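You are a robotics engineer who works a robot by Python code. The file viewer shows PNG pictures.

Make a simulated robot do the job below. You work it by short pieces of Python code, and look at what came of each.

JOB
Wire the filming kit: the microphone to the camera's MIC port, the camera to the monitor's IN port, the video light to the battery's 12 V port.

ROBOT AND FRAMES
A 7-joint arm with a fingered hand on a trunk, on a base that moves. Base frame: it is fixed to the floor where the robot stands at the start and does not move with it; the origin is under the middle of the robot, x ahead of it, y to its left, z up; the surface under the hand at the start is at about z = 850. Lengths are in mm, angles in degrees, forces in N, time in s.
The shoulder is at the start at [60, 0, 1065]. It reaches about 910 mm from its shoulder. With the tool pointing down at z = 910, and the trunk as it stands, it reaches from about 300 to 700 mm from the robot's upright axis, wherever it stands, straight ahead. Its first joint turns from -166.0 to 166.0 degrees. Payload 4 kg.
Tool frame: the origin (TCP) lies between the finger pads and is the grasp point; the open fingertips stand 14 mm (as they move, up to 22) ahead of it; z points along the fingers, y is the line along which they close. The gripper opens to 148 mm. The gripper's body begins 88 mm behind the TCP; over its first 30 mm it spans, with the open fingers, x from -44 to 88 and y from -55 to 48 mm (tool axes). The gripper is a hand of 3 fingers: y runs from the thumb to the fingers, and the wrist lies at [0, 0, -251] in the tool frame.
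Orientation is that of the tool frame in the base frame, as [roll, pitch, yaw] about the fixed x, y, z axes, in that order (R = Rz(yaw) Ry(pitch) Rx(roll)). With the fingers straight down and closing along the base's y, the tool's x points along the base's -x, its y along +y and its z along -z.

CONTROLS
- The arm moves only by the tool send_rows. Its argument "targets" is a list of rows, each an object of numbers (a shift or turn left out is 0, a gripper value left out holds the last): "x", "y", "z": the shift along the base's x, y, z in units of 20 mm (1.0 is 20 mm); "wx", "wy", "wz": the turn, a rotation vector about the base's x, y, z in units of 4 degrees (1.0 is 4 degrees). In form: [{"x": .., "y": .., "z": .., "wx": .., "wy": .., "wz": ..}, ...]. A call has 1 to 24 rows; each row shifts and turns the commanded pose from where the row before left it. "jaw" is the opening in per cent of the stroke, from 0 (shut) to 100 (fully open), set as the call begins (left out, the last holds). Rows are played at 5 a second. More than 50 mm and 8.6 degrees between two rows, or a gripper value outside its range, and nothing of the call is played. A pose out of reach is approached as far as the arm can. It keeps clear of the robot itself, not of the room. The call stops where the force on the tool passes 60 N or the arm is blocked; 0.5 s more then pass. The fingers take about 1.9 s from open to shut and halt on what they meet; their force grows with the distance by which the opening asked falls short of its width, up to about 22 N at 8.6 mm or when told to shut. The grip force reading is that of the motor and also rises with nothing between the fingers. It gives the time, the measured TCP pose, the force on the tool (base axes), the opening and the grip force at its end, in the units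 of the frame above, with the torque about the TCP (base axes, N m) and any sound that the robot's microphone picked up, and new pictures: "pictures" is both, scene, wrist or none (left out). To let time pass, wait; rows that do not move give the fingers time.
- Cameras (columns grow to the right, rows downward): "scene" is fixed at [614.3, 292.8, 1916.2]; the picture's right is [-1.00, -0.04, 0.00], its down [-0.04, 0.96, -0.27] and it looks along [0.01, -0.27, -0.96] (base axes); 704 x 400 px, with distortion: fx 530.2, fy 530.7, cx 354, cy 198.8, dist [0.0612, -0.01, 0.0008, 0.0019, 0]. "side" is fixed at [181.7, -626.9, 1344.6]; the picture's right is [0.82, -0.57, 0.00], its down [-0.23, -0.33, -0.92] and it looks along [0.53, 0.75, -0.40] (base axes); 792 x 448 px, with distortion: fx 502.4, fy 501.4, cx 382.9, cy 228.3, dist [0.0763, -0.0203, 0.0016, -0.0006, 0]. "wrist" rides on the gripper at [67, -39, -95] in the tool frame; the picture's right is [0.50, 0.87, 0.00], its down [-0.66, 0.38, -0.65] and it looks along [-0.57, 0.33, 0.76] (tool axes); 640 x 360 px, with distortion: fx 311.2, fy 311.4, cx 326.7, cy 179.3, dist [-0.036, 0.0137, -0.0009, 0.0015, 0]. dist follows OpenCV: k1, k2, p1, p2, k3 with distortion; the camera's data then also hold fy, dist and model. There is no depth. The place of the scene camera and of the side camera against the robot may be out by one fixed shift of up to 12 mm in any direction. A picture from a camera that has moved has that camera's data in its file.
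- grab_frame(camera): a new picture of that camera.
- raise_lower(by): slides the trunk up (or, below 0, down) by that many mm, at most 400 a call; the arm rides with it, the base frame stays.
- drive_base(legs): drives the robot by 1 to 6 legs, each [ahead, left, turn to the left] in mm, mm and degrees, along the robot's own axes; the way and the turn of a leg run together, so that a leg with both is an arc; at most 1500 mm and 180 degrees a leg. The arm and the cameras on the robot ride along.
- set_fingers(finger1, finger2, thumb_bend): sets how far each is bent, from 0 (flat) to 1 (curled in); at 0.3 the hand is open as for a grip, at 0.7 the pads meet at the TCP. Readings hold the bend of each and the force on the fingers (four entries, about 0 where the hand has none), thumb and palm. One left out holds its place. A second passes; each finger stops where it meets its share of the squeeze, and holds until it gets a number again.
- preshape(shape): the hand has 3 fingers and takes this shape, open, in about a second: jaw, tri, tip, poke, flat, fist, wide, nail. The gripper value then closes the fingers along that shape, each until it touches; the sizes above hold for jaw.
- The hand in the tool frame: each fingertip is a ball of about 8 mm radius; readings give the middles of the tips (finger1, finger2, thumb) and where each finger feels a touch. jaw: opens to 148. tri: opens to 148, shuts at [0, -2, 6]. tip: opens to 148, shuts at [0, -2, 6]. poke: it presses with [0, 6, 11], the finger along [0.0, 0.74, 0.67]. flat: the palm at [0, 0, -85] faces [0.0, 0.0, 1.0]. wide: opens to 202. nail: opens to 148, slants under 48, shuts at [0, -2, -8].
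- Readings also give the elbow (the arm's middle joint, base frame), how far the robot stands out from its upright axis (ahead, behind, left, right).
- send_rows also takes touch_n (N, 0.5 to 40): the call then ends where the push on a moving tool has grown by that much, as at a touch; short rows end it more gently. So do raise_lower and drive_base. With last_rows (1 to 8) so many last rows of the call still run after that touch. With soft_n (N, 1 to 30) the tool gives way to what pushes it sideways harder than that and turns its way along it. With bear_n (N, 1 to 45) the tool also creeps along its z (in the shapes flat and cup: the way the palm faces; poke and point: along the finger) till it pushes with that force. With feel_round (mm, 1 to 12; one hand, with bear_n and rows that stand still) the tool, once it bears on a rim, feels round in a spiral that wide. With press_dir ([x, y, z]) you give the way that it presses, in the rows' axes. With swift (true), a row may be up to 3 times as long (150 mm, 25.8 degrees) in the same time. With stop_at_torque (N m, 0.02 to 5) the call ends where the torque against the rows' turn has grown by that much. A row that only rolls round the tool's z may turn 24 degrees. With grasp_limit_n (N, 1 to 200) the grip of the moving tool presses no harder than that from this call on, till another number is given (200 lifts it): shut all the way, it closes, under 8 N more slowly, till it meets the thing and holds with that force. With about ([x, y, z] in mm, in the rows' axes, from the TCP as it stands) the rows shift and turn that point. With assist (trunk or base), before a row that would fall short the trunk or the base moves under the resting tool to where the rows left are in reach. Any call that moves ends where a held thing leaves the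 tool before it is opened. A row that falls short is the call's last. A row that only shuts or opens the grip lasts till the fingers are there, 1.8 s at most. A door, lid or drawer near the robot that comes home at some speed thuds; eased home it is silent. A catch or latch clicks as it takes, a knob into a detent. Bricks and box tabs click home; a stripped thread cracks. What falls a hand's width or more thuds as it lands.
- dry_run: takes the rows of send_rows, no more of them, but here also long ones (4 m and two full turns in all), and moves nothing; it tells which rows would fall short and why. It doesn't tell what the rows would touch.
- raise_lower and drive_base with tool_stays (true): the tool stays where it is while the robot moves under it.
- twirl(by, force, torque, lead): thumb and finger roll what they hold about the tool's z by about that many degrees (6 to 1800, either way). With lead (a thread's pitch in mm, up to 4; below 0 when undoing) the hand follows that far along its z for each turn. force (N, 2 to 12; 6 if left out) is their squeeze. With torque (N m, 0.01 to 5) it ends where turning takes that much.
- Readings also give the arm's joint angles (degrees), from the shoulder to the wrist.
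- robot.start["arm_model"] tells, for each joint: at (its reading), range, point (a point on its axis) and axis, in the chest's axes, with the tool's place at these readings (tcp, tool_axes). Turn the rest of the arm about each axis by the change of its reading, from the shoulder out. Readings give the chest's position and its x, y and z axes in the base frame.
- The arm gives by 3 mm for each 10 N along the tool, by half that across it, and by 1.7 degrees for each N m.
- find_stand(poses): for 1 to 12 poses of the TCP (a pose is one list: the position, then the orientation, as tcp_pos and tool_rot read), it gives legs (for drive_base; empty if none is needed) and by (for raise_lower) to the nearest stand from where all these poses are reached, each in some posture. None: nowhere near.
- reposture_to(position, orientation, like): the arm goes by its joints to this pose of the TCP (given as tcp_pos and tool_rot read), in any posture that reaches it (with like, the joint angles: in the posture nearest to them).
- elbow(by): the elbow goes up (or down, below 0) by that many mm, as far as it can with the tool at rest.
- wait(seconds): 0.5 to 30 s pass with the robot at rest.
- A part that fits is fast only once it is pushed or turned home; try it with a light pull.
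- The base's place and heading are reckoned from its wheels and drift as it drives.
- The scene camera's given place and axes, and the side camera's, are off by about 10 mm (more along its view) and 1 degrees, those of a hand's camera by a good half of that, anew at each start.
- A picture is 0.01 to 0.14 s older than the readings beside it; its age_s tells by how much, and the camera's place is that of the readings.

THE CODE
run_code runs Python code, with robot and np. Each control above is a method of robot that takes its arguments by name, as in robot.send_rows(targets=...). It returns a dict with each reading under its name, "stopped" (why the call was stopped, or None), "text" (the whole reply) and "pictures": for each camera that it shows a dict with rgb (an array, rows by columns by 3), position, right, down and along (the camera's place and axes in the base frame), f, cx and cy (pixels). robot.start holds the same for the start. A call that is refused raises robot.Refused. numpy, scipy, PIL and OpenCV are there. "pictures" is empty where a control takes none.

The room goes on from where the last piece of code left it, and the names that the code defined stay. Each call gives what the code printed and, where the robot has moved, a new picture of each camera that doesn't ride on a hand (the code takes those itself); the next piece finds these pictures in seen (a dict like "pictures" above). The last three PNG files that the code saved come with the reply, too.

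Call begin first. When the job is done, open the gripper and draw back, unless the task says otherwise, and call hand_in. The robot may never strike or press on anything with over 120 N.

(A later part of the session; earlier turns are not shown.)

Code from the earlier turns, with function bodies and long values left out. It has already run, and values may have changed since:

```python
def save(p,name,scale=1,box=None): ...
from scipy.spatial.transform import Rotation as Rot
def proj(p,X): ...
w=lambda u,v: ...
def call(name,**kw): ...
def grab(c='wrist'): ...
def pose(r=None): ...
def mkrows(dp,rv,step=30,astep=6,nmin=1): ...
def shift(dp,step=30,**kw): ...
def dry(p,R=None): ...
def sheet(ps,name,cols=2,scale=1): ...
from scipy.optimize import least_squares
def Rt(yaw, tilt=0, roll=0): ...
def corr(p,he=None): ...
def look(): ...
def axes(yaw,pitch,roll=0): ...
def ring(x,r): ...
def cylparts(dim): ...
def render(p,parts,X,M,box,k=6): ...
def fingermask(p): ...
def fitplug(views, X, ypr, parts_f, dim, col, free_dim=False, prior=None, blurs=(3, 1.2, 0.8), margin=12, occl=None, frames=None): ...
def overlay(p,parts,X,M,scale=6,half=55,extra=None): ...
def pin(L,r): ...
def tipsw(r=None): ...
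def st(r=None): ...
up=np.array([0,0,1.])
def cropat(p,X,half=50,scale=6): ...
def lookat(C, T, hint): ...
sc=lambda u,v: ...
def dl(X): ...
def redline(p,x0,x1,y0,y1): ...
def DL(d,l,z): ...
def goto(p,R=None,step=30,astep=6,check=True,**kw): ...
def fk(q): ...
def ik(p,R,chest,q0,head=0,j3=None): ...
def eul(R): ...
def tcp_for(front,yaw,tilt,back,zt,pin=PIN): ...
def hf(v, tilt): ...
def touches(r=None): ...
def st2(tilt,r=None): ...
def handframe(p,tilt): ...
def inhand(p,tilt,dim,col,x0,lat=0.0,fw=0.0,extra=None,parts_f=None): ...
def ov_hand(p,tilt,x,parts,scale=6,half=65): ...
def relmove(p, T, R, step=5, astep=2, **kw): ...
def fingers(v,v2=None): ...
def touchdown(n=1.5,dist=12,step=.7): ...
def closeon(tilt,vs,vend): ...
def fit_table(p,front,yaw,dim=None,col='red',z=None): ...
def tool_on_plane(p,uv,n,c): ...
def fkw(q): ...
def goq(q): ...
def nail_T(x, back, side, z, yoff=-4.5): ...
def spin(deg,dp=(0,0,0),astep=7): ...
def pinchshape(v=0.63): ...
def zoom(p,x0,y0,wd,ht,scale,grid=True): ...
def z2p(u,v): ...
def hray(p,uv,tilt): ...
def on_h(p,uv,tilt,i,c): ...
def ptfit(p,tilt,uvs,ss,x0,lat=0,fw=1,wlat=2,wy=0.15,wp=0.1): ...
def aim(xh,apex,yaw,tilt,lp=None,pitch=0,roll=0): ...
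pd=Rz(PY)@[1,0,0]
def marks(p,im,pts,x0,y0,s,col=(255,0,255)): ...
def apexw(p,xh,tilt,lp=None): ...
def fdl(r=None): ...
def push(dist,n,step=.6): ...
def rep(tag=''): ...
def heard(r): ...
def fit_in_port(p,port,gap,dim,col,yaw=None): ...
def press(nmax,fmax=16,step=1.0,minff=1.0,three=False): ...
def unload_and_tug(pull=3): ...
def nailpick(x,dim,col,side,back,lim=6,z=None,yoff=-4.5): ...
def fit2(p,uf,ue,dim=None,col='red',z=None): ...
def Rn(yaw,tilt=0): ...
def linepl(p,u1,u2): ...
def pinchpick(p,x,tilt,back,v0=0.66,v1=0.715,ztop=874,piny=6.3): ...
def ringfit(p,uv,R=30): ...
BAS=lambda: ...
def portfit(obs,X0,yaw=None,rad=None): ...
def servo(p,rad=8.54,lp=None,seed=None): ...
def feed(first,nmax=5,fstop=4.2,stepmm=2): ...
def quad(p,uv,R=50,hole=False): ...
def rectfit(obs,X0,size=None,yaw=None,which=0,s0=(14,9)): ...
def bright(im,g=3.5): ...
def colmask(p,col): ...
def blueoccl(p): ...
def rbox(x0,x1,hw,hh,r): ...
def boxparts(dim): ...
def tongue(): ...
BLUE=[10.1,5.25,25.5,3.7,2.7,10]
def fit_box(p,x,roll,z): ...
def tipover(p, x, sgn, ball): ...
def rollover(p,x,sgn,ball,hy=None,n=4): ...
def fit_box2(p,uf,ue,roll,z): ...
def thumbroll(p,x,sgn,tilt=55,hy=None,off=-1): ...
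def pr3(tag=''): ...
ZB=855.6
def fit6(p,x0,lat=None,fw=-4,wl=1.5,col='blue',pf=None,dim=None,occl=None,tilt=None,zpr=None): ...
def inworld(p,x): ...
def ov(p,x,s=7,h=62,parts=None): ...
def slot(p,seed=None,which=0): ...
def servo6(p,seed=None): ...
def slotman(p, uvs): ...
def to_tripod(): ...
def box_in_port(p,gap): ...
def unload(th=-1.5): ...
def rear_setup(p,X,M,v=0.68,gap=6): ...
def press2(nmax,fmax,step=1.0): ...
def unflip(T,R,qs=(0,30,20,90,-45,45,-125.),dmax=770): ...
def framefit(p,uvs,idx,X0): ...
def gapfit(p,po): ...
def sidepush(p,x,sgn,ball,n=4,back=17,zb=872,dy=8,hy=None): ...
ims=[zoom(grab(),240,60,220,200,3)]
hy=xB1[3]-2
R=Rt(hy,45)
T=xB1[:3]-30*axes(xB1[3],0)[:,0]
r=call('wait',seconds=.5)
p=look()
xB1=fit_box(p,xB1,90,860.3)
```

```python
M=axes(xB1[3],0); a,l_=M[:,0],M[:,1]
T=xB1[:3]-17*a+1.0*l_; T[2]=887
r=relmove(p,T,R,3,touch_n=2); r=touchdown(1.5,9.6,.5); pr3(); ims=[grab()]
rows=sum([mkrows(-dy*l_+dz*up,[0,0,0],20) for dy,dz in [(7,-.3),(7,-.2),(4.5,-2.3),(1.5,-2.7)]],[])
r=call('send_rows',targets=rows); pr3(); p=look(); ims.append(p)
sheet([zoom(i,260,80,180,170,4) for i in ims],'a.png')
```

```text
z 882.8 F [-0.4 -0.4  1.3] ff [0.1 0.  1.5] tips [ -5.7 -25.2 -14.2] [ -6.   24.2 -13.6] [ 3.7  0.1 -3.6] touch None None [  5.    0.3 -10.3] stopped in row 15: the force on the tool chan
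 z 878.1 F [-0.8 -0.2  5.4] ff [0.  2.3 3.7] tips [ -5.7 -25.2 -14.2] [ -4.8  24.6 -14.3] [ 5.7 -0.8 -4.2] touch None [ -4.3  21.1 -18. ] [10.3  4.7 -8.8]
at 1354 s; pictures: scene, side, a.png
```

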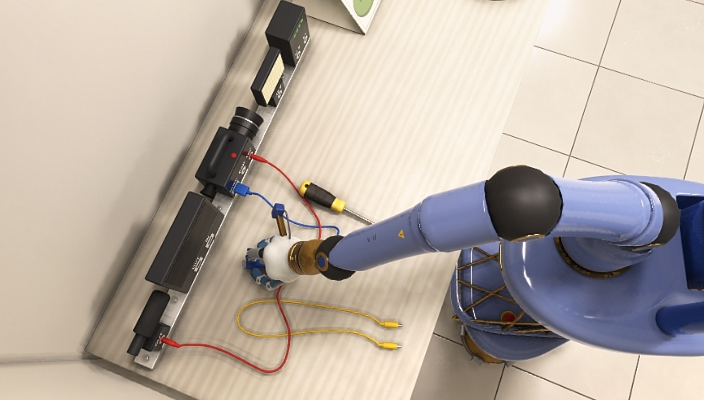

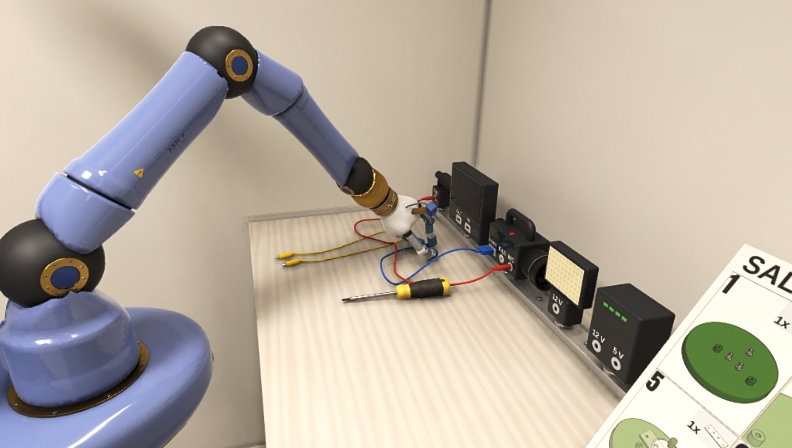

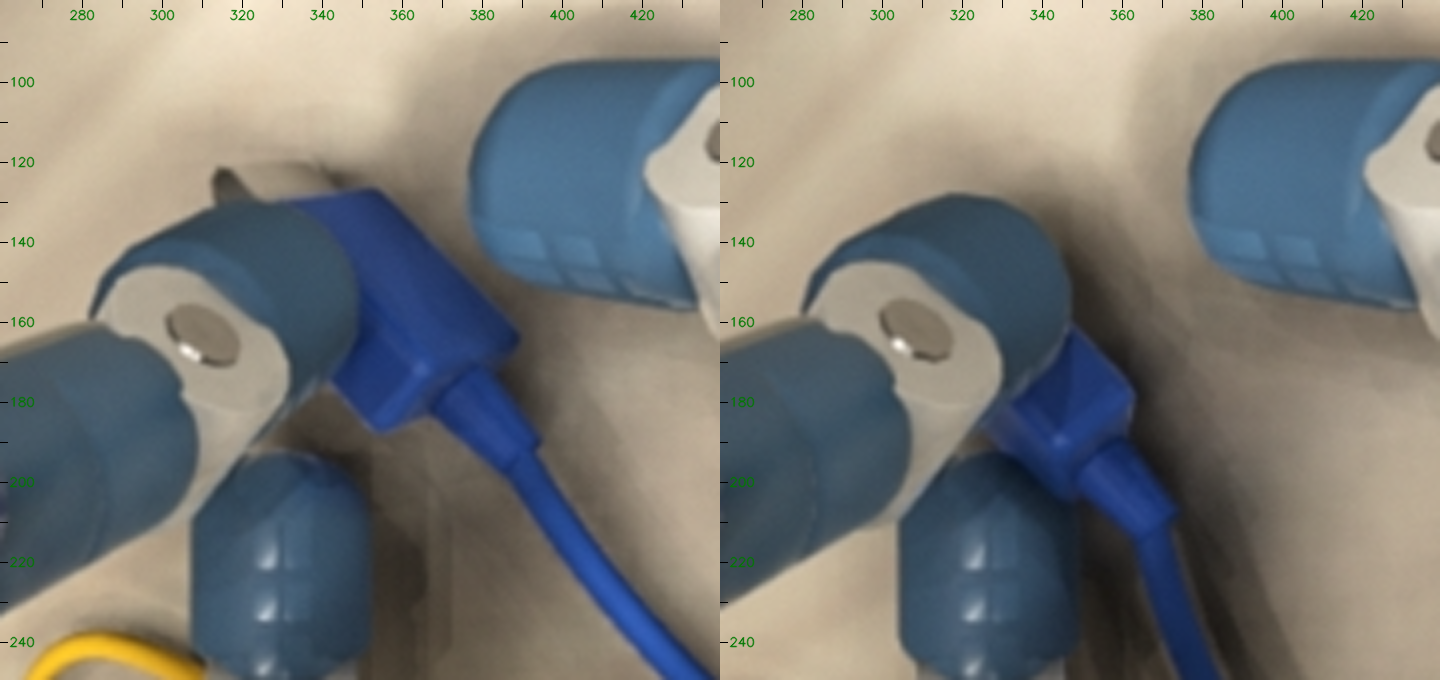

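```python
r=shift(8*l_+6*up,step=1.5); r=shift(20*up,step=4); r=shift(-12*a,step=4); r=call('wait',seconds=.5); pr3(); p=look()
xB1=fit_box(p,np.r_[xB1[:3]-6*l_,xB1[3]],90,860.3); print(xB1,dl(xB1[:3]))
save(overlay(p,boxparts(BLUE)+tongue(),xB1[:3],axes(xB1[3],xB1[4],90),5,80),'a.png')
```

```text
STOPPED stopped in row 7: the held thing left the tool; the commanded pose is now the measured one
 z 901.9 F [ 0.2 -0.  -0.3] ff [0.  0.  0.1] tips [ -5.7 -25.2 -14.2] [ -5.9  24.5 -14. ] [ 3.8  0.  -4.4] touch 
[850.1 156.9 860.3   6.2   0.2] [749.  431.7 860.3]
at 1358 s; pictures: scene, side, a.png
```

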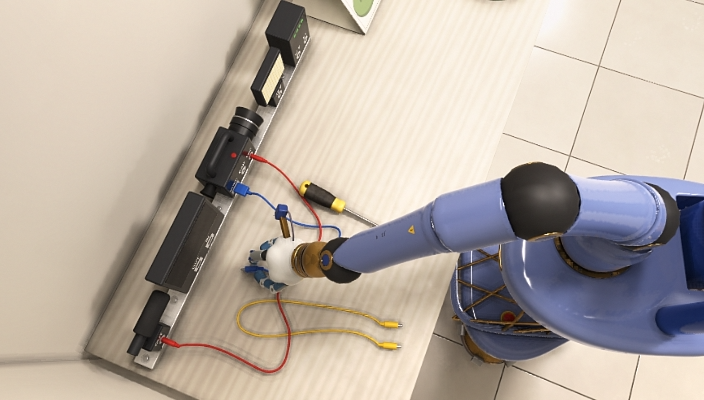

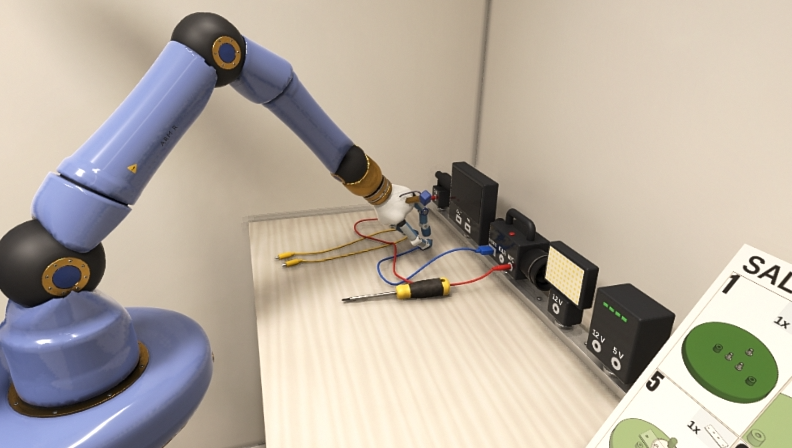

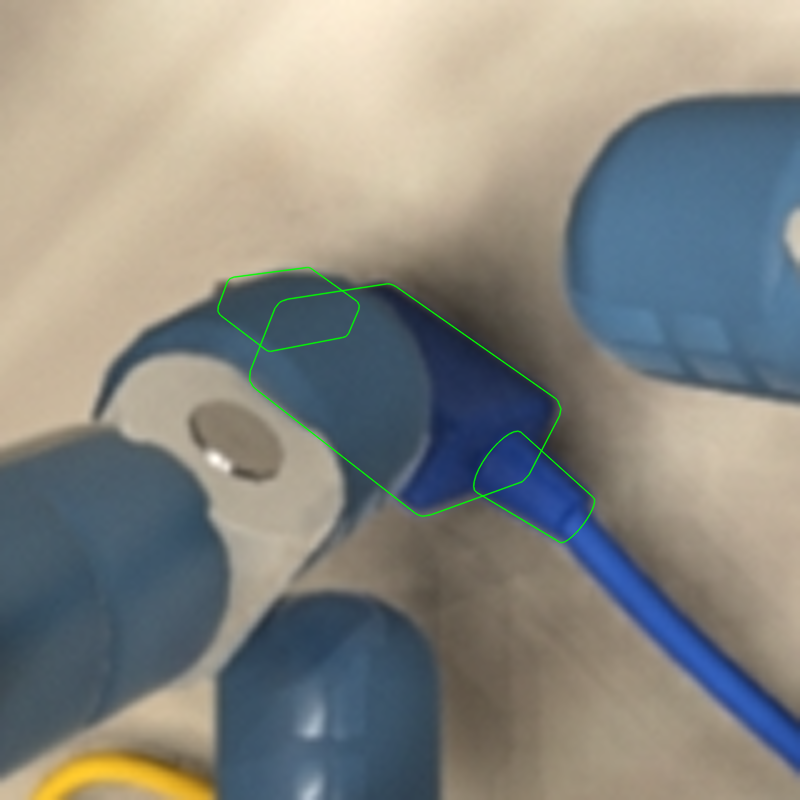

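```python
r=shift(8*up,step=4); r=fingers(0.59,0.535); TILT=28; hy=9; R=Rt(hy,28); TH=np.array([0,.4,5.9])
M=axes(xB1[3],0); a,l_=M[:,0],M[:,1]
C=xB1[:3]-14*a-17*l_; T=C-R@TH; T[2]=903
r=goto(T,R,step=6,astep=3); r=call('wait',seconds=.5); p=look(); pr3(); print(r['joint angles'])
T[2]=878.5; r=relmove(p,T,R,2.5,touch_n=1.5); pr3(); ims=[grab()]
for i in range(5):
    r=shift(6*l_,step=1.5,touch_n=3); r=call('wait',seconds=.5); pr3(); ims.append(grab())
sheet([zoom(i,260,80,180,170,3) for i in ims],'a.png',3)
```

```text
z 903.2 F [-0.  -0.2  0. ] ff [0. 0. 0.] tips [ -9.6 -25.2 -11.9] [-14.6  33.6 -15.4] [ 2.4  0.  -5.3] touch 
[17.9, 51.7, 40.5, 76.9, -48.4, 37.8, -152.8]
 z 877.8 F [0.1 0.  0.4] ff [0.1 0.1 0. ] tips [ -9.6 -25.2 -11.9] [-14.6  33.6 -15.4] [ 2.4  0.  -5.3] touch 
 z 878.7 F [0.  0.3 0.3] ff [0.1 0.  0.1] tips [ -9.6 -25.2 -11.9] [-14.6  33.6 -15.4] [ 2.4  0.  -5.3] touch 
 z 877.5 F [0.5 0.  0.1] ff [0.1 0.1 0. ] tips [ -9.6 -25.2 -11.9] [-14.6  33.6 -15.4] [ 2.4  0.  -5.3] touch 
 z 877.5 F [-0.2 -0.1  0.4] ff [0.  0.  0.2] tips [ -9.6 -25.2 -11.9] [-14.6  33.6 -15.4] [ 2.4  0.  -5.3] touch 
 z 876.5 F [ 0.1 -0.1 -0.1] ff [0. 0. 0.] tips [ -9.6 -25.2 -11.9] [-14.6  33.6 -15.4] [ 2.4  0.  -5.3] touch 
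 z 879.5 F [-0.3  0.1 -0.3] ff [0.1 0.  0.1] tips [ -9.6 -25.2 -11.9] [-14.6  33.6 -15.4] [ 2.4  0.  -5.3] touch
at 1374 s; pictures: scene, side, a.png
```

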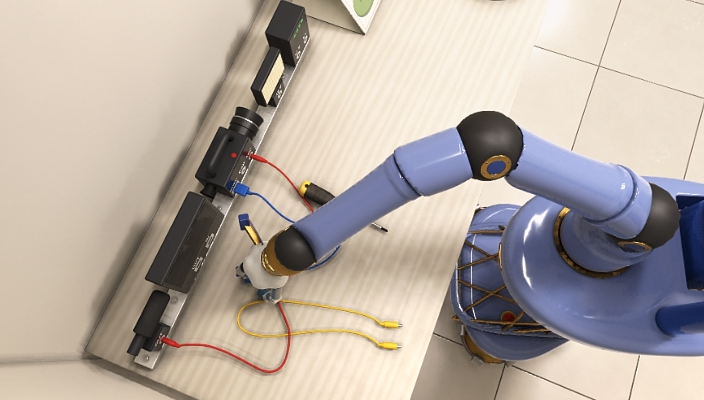

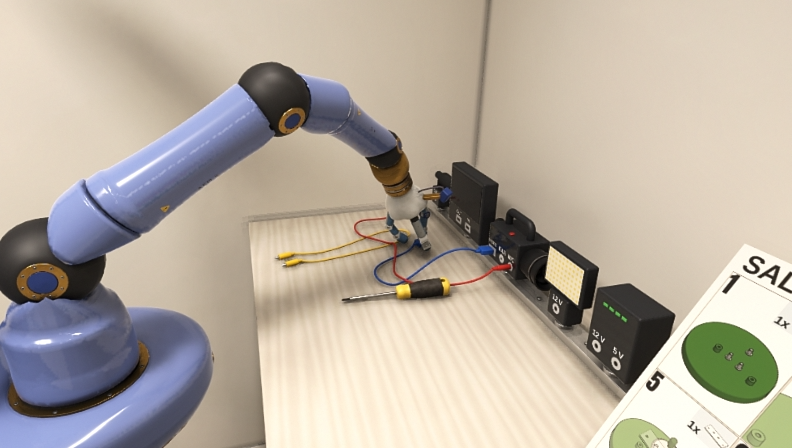

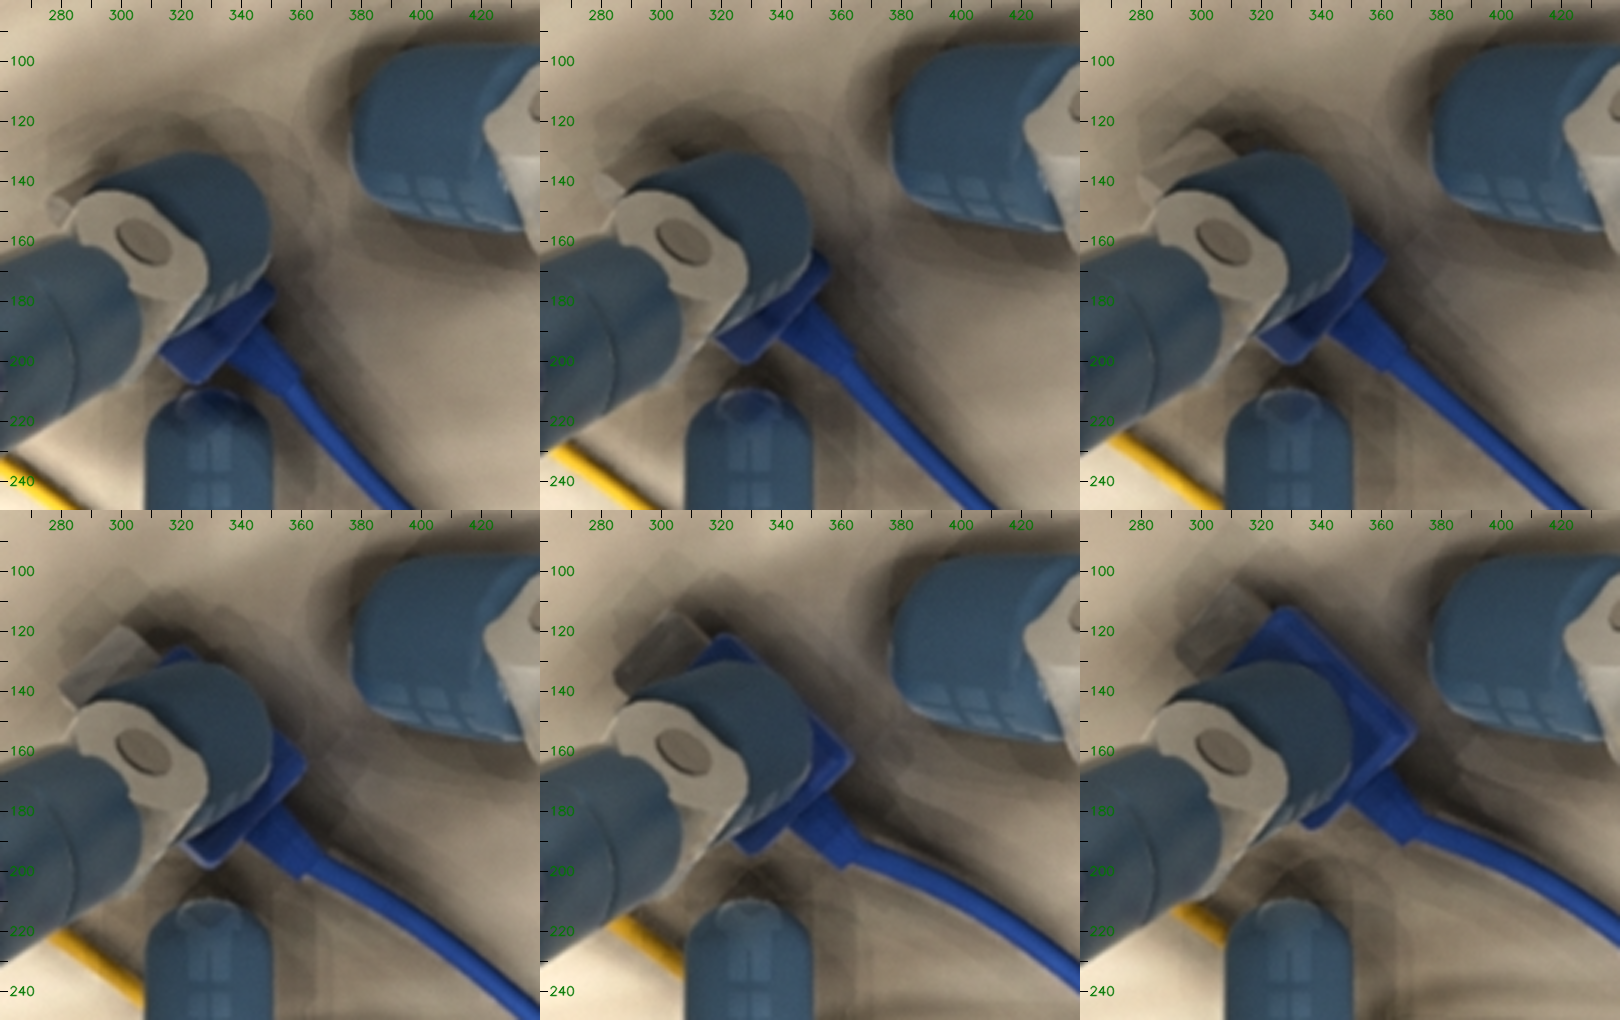

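```python
r=shift(-1.5*l_-1.5*up,step=.8); r=fingers(0.61); pr3(); ims=[grab()]
r=touchdown(1.3,8,.5); pr3(); p=look(); ims.append(p)
sheet([zoom(i,260,80,180,170,4) for i in ims],'a.png')
xb_=fit6(p,[17,-2,ZB-p['tcpc'][2],0,0,0],zpr=ZB-p['tcpc'][2]); print(xb_,inworld(p,xb_)[2]); save(ov(p,xb_),'b.png')
```

```text
z 876.6 F [-0.1  0.1  0.2] ff [0.  0.1 0.2] tips [ -7.1 -20.7 -10.8] [ -8.   21.7 -11. ] [ 2.4  0.  -5.3] touch 
 z 873.6 F [-0.8  0.8  1.3] ff [0.1 0.2 1.1] tips [ -7.1 -20.7 -10.8] [ -8.2  22.3 -11.3] [ 2.4  0.  -5.3] touch None None [  7.4   0.2 -14.2] stopped in row 8: the force on the tool chang
[ 18.1   0.5 -21.3  -3.9  -8.7 -37.3] [  5.2  -8.6 -37.3]
at 1379 s; pictures: scene, side, a.png, b.png
```

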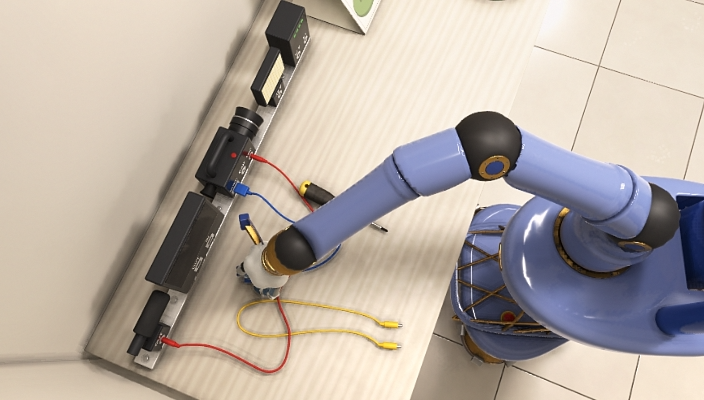

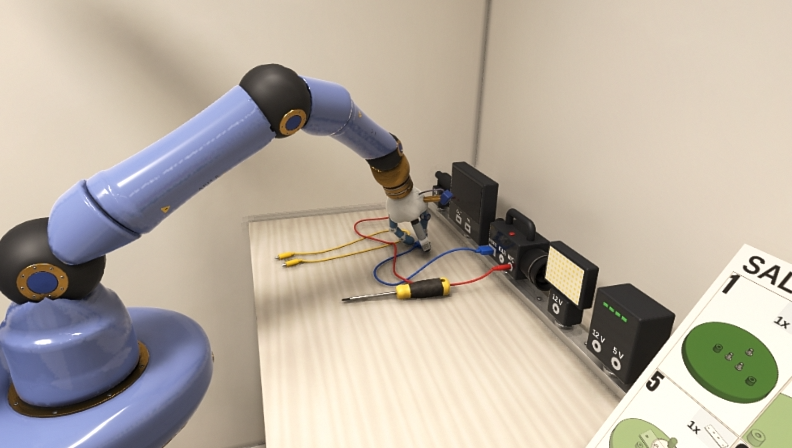

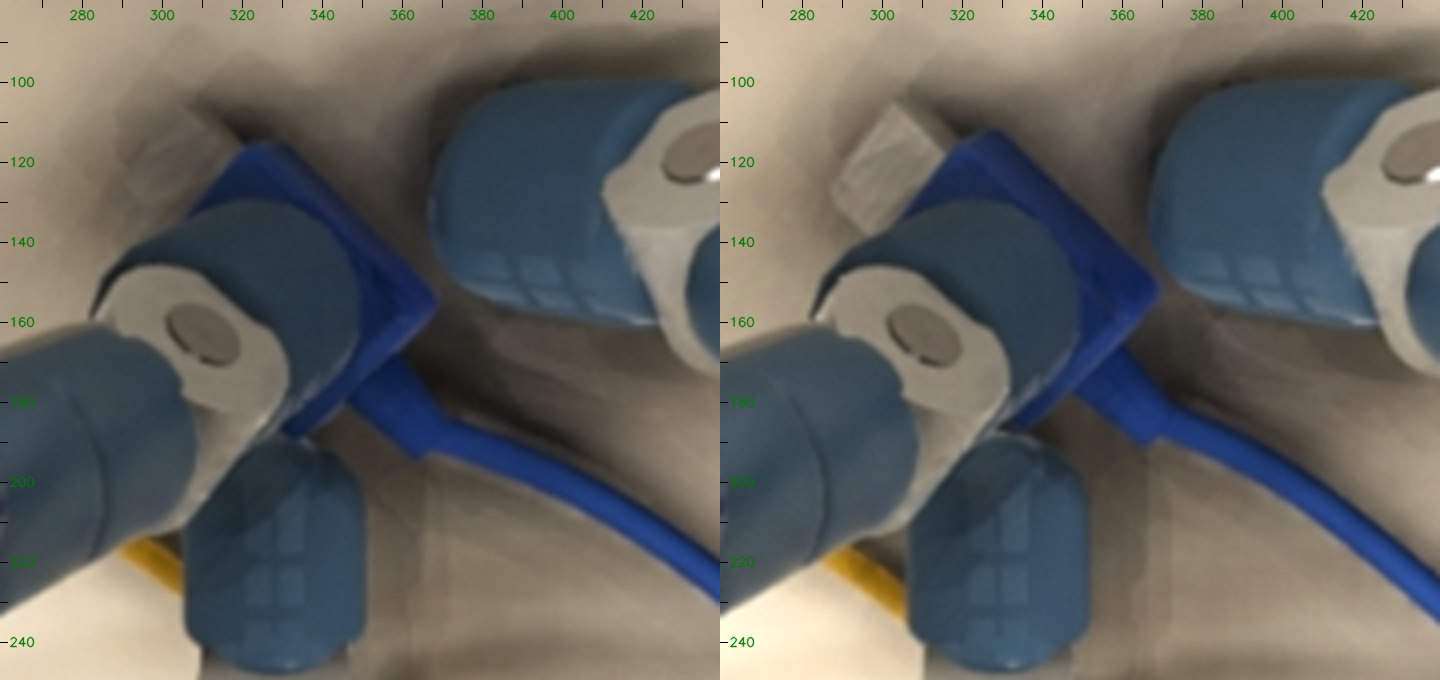

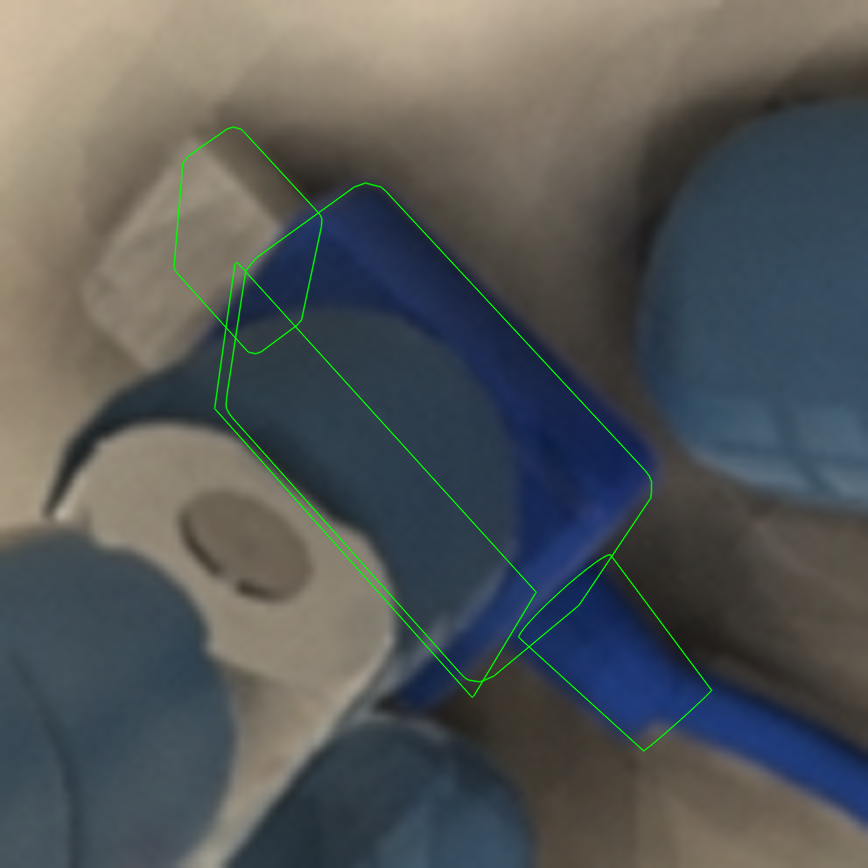

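```python
PTS={'tFR':[8.2,-6.2,1.7],'tFL':[8.2,6.2,1.7],'FTR':[-.45,-9.65,4.8],'FTL':[-.45,9.65,4.8],'FBR':[-.45,-9.65,-4.8],'RBR':[-25.05,-9.65,-4.8],'RTR':[-25.05,-9.65,4.8],'RTL':[-25.05,9.65,4.8],'rel':[-35.5,0,0]}
def pts6(p,d,x0,zpr=None,lat=None,fw=-1.5,wang=(.05,.05,.05)):
    O,Rr=handframe(p,TILT); P=np.array([PTS[k] for k in d]); U=np.array(list(d.values()),float)
    def f(x):
        M=axes(*x[3:6]); a=M[:,0]; X=(P@M.T+x[:3])@Rr.T+O; c=x[:3]+(fw-x[0])/a[0]*a
        return np.r_[(proj(p,X)-U).ravel(),0 if zpr is None else (c[2]-zpr)*1.5,0 if lat is None else (c[1]-lat)*1.5,x[3:6]*wang]
    s=least_squares(f,x0); print('pts6',s.x,'res',s.fun); return s.x
ZX,ZY,ZS=260,80,4
xb_=pts6(p,{'tFR':z2p(175,104),'tFL':z2p(111,185),'FBR':z2p(275,130),'RBR':z2p(438,288),'rel':z2p(440,428)},[17,0,-19,0,0,0],zpr=-19.4,wang=(.05,.5,.1))
save(ov(p,xb_),'b.png')
r=fingers(0.635); pr3(); ims=[grab()]
p0,R0=pose(); z0=p0[2]; tl=28
for t,dz in [(32,-1.0),(36,-1.0),(40,-.9),(44,-.7)]:
    F=fdl(); dz+=np.clip((F[2]-1.2)*.3,-.4,.5)
    r=call('send_rows',targets=mkrows([0,0,dz],Rot.from_matrix(Rt(hy,t)@Rt(hy,tl).T).as_rotvec(degrees=True),.5,1)+[{}]*3); tl=t; TILT=t; pr3(); ims.append(grab())
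sheet([zoom(i,260,80,180,170,3) for i in ims],'a.png',3)
```

```text
pts6 [ 19.7   2.  -19.4  -5.3  -0.    5.5] res [-0.  -0.  -0.   0.7  0.2 -0.6  0.4 -0.  -0.5  0.  -0.   0.  -0.3 -0.   0.5]
 z 873.5 F [-0.2  0.3  0.9] ff [0.3 0.  0.8] tips [ -6.4 -18.1 -11.1] [-6.7 15.9 -8.1] [ 2.4  0.  -5.3] touch [ -4.6 -12.6 -13.2] None [  7.2  -0.  -12.8] 
 z 873.5 F [ 0.4  0.6 -0.1] ff [0.1 0.  0.5] tips [ -5.4 -18.2 -10.3] [ -6.   19.6 -10.5] [ 2.7  0.  -5.1] touch None None [  4.7   1.2 -13. ] stopped in row 3: the held thing left the too
 z 873.0 F [-0.5 -0.3  2.5] ff [0.2 0.  2.6] tips [ -4.6 -18.2 -10.7] [ -5.2  19.6 -10.8] [ 3.1  0.  -4.9] touch None None [  8.   -1.  -11.6] 
 z 873.0 F [-0.5 -0.3  0.8] ff [0.2 0.1 0.9] tips [ -3.9 -18.2 -10.9] [ -4.5  19.6 -11.2] [ 3.4  0.  -4.7] touch None None [  4.1  -0.1 -11.7] 
 z 872.0 F [-0.1 -0.1  2.5] ff [0.  0.  2.2] tips [ -3.1 -18.2 -11.2] [ -3.7  19.6 -11.5] [ 3.7  0.  -4.5] touch None None [  3.8   0.  -10.6]
at 1385 s; pictures: scene, side, b.png, a.png
```

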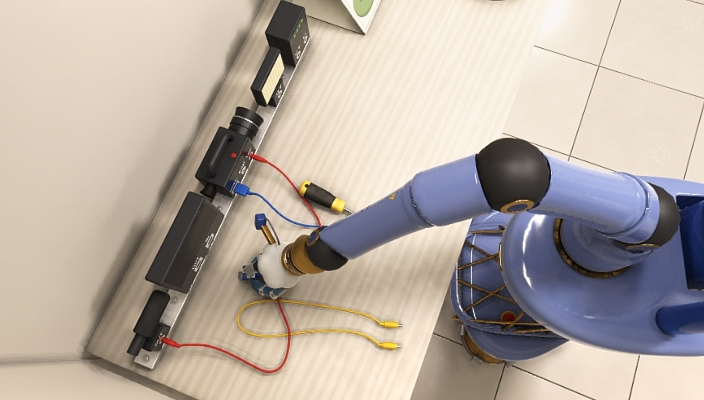

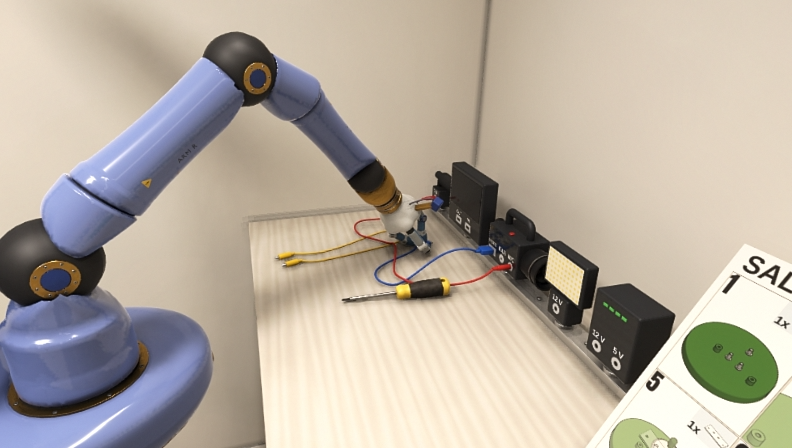

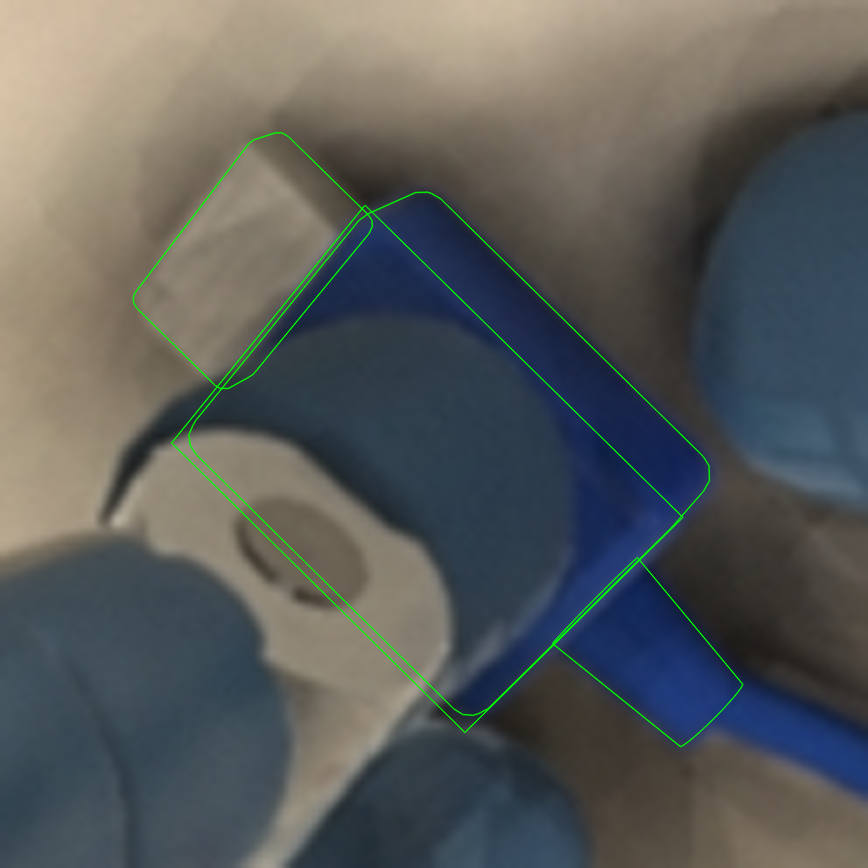

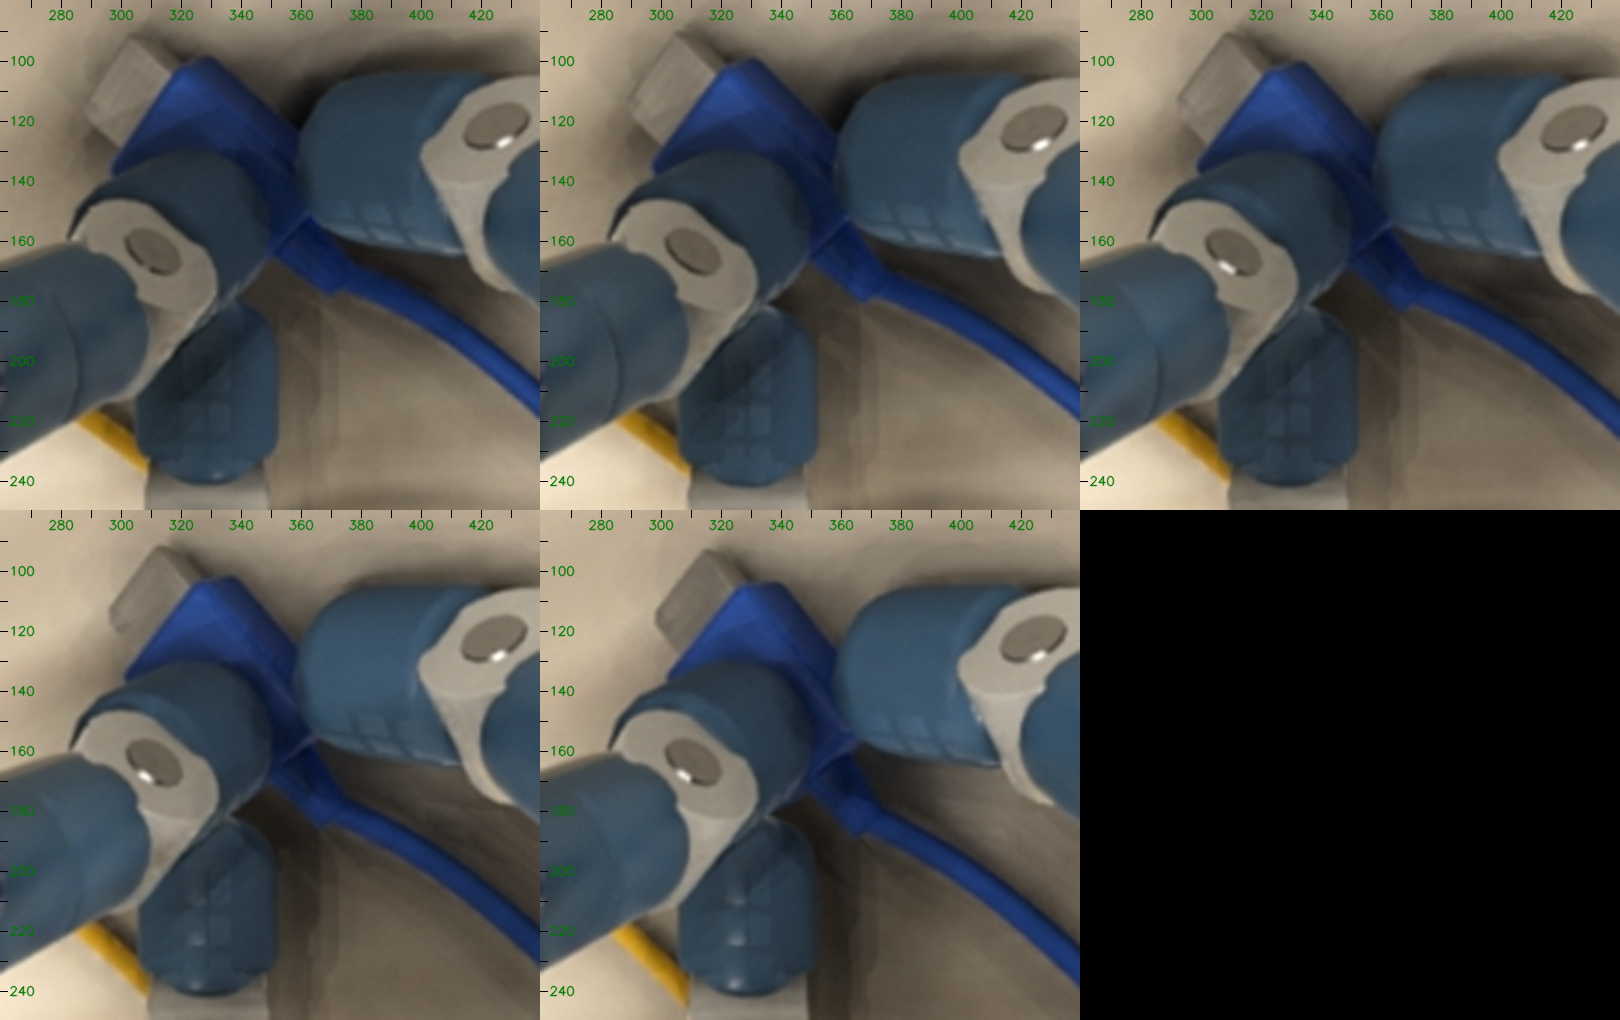

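```python
fv=axes(hy,0)[:,0]; lv=axes(hy,0)[:,1]
r=shift(2*up,step=.7); r=fingers(0.62); pr3(); ims=[grab()]
r=shift(7*fv+1.5*lv,step=1.2); r=call('wait',seconds=.5); pr3(); ims.append(grab())
r=touchdown(1.2,4,.4); r=call('wait',seconds=.5); pr3(); p=look(); ims.append(p)
sheet([zoom(i,260,80,180,170,3) for i in ims],'a.png',3); ZX,ZY,ZS=280,80,8; save(zoom(p,ZX,ZY,120,120,ZS),'b.png')
```

```text
z 873.1 F [-0.2  0.1  0.5] ff [0.  0.  0.7] tips [ -4.  -20.  -12.4] [ -3.9  18.9 -12.2] [ 3.7  0.  -4.5] touch None None [  5.5  -0.3 -11.9] 
 z 873.9 F [ 0.1 -0.   0.4] ff [0.  0.  0.5] tips [ -4.6 -19.8 -12.5] [ -3.9  18.9 -12.2] [ 3.7  0.  -4.5] touch None None [  4.6  -0.2 -12.2] 
 z 872.5 F [-0.4 -0.2  1.5] ff [0.  0.  1.3] tips [ -4.6 -19.8 -12.5] [ -3.9  18.9 -12.2] [ 3.7  0.  -4.5] touch None None [  5.2   0.2 -10.1]
at 1391 s; pictures: scene, side, a.png, b.png
```

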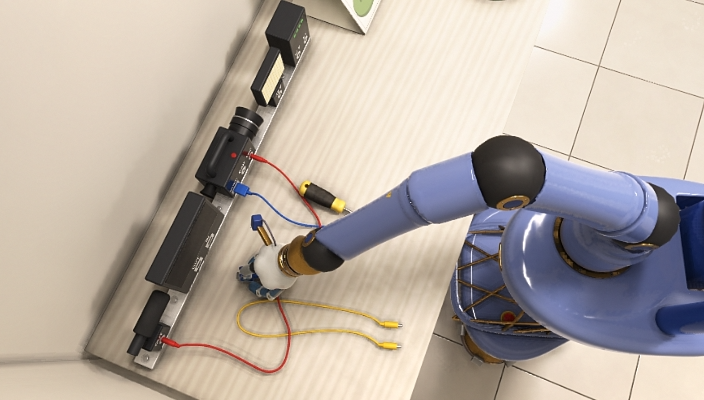

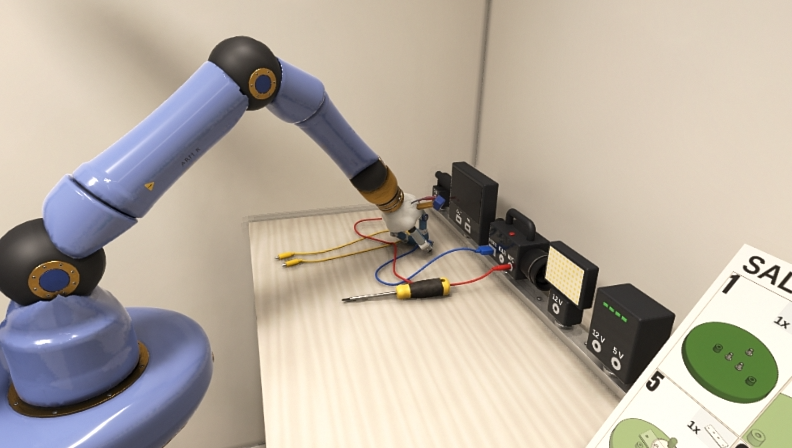

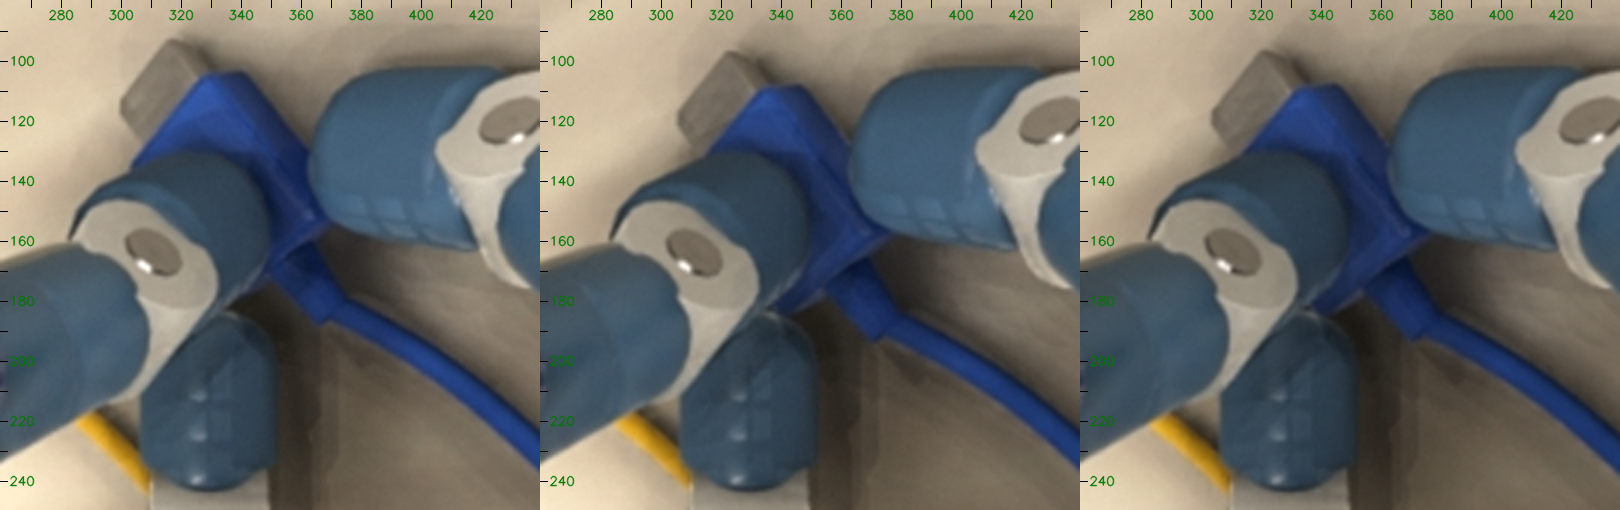

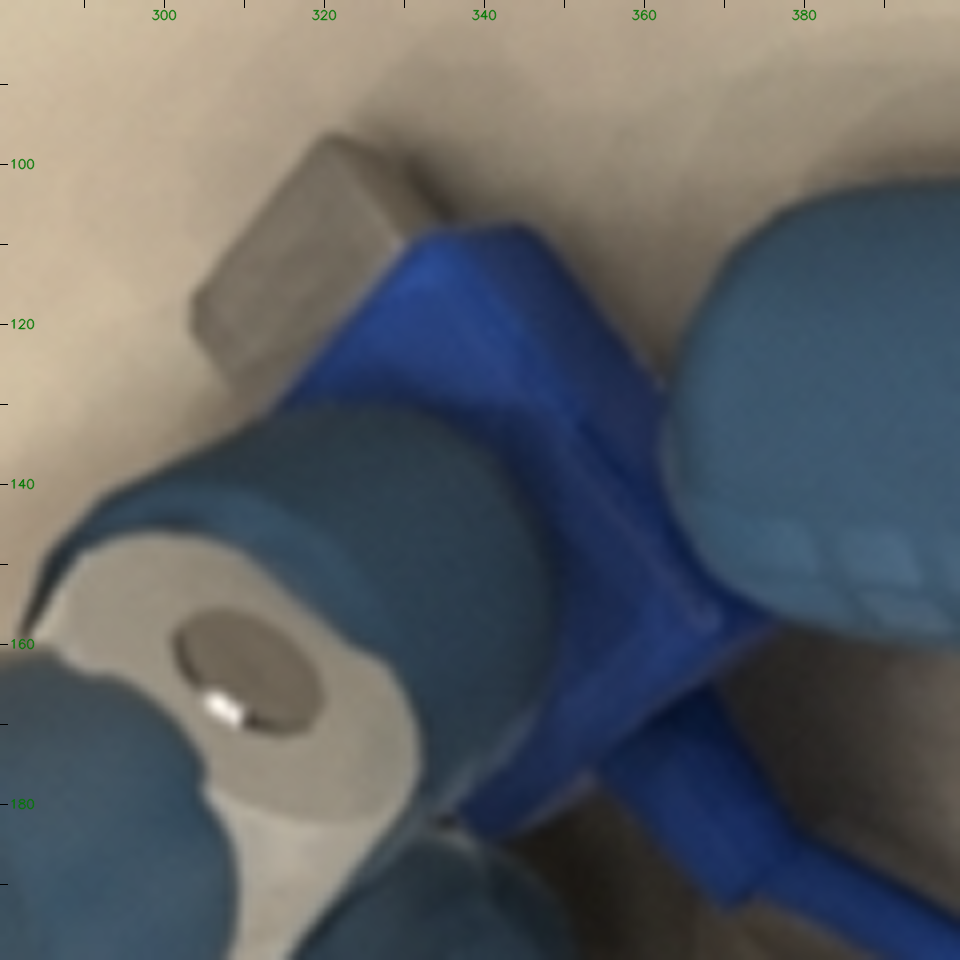

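```python
xb_=pts6(p,{'tFR':z2p(328,138),'tFL':z2p(192,305),'FTR':z2p(430,238),'FBR':z2p(527,227),'RTR':z2p(712,622),'rel':z2p(768,868)},[20,0,-16,0,0,0],zpr=-15.6,wang=(.05,.3,.1))
save(ov(p,xb_),'b.png')
```

```text
pts6 [ 21.4  -4.1 -15.8  -6.8   1.    0.7] res [-0.6  0.9  0.5  0.3 -0.9 -1.5  0.3 -1.   0.9 -0.4 -0.6  1.9 -0.9  0.  -0.3  0.3  0.1]
at 1391 s; pictures: b.png
```

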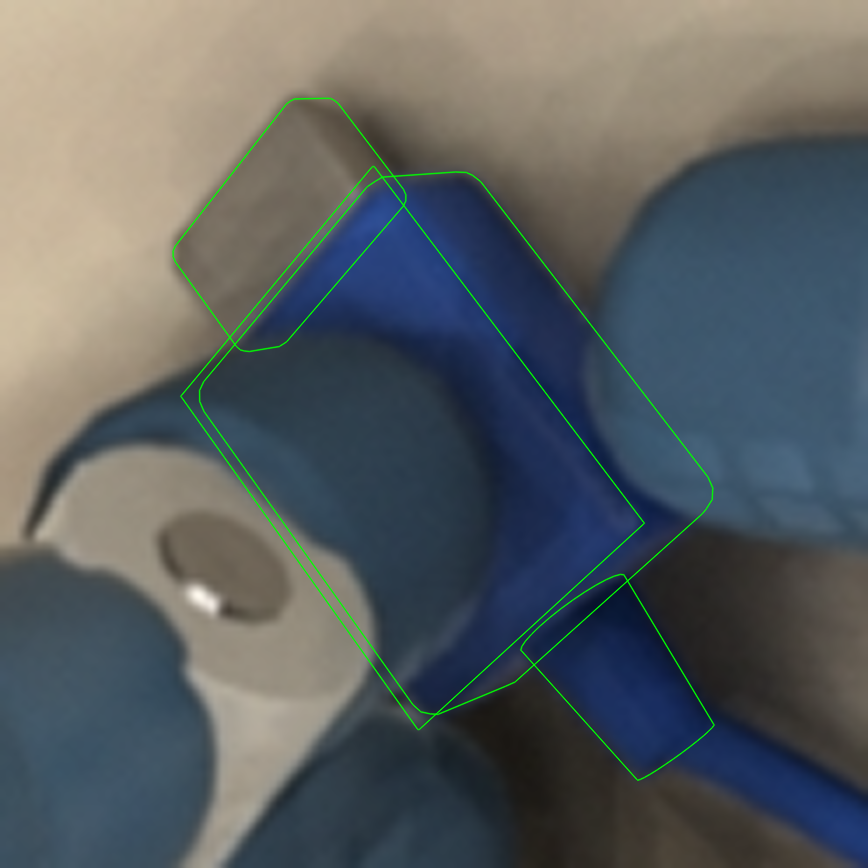

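```python
r=shift(3*up,step=.7); pr3(); ims=[grab()]
r=shift(7*fv,step=1.2); r=call('wait',seconds=.5); pr3(); ims.append(grab())
r=touchdown(1.2,5,.4); r=call('wait',seconds=.5); pr3(); p=look(); ims.append(p)
sheet([zoom(i,260,80,180,170,3) for i in ims],'a.png',3); save(zoom(p,ZX,ZY,120,120,ZS),'b.png')
```

```text
z 875.8 F [-0.4  0.4  0.4] ff [0. 0. 0.] tips [ -4.6 -19.8 -12.5] [ -3.9  18.9 -12.2] [ 3.7  0.  -4.5] touch 
 z 875.6 F [-0.4 -0.1 -0.1] ff [0.1 0.1 0. ] tips [ -4.6 -19.8 -12.5] [ -3.9  18.9 -12.2] [ 3.7  0.  -4.5] touch 
 z 872.9 F [-0.5 -0.1  1. ] ff [0.  0.1 1. ] tips [ -4.6 -19.8 -12.5] [ -3.9  18.9 -12.2] [ 3.7  0.  -4.5] touch None None [  4.3  -0.3 -11.5]
at 1398 s; pictures: scene, side, a.png, b.png
```

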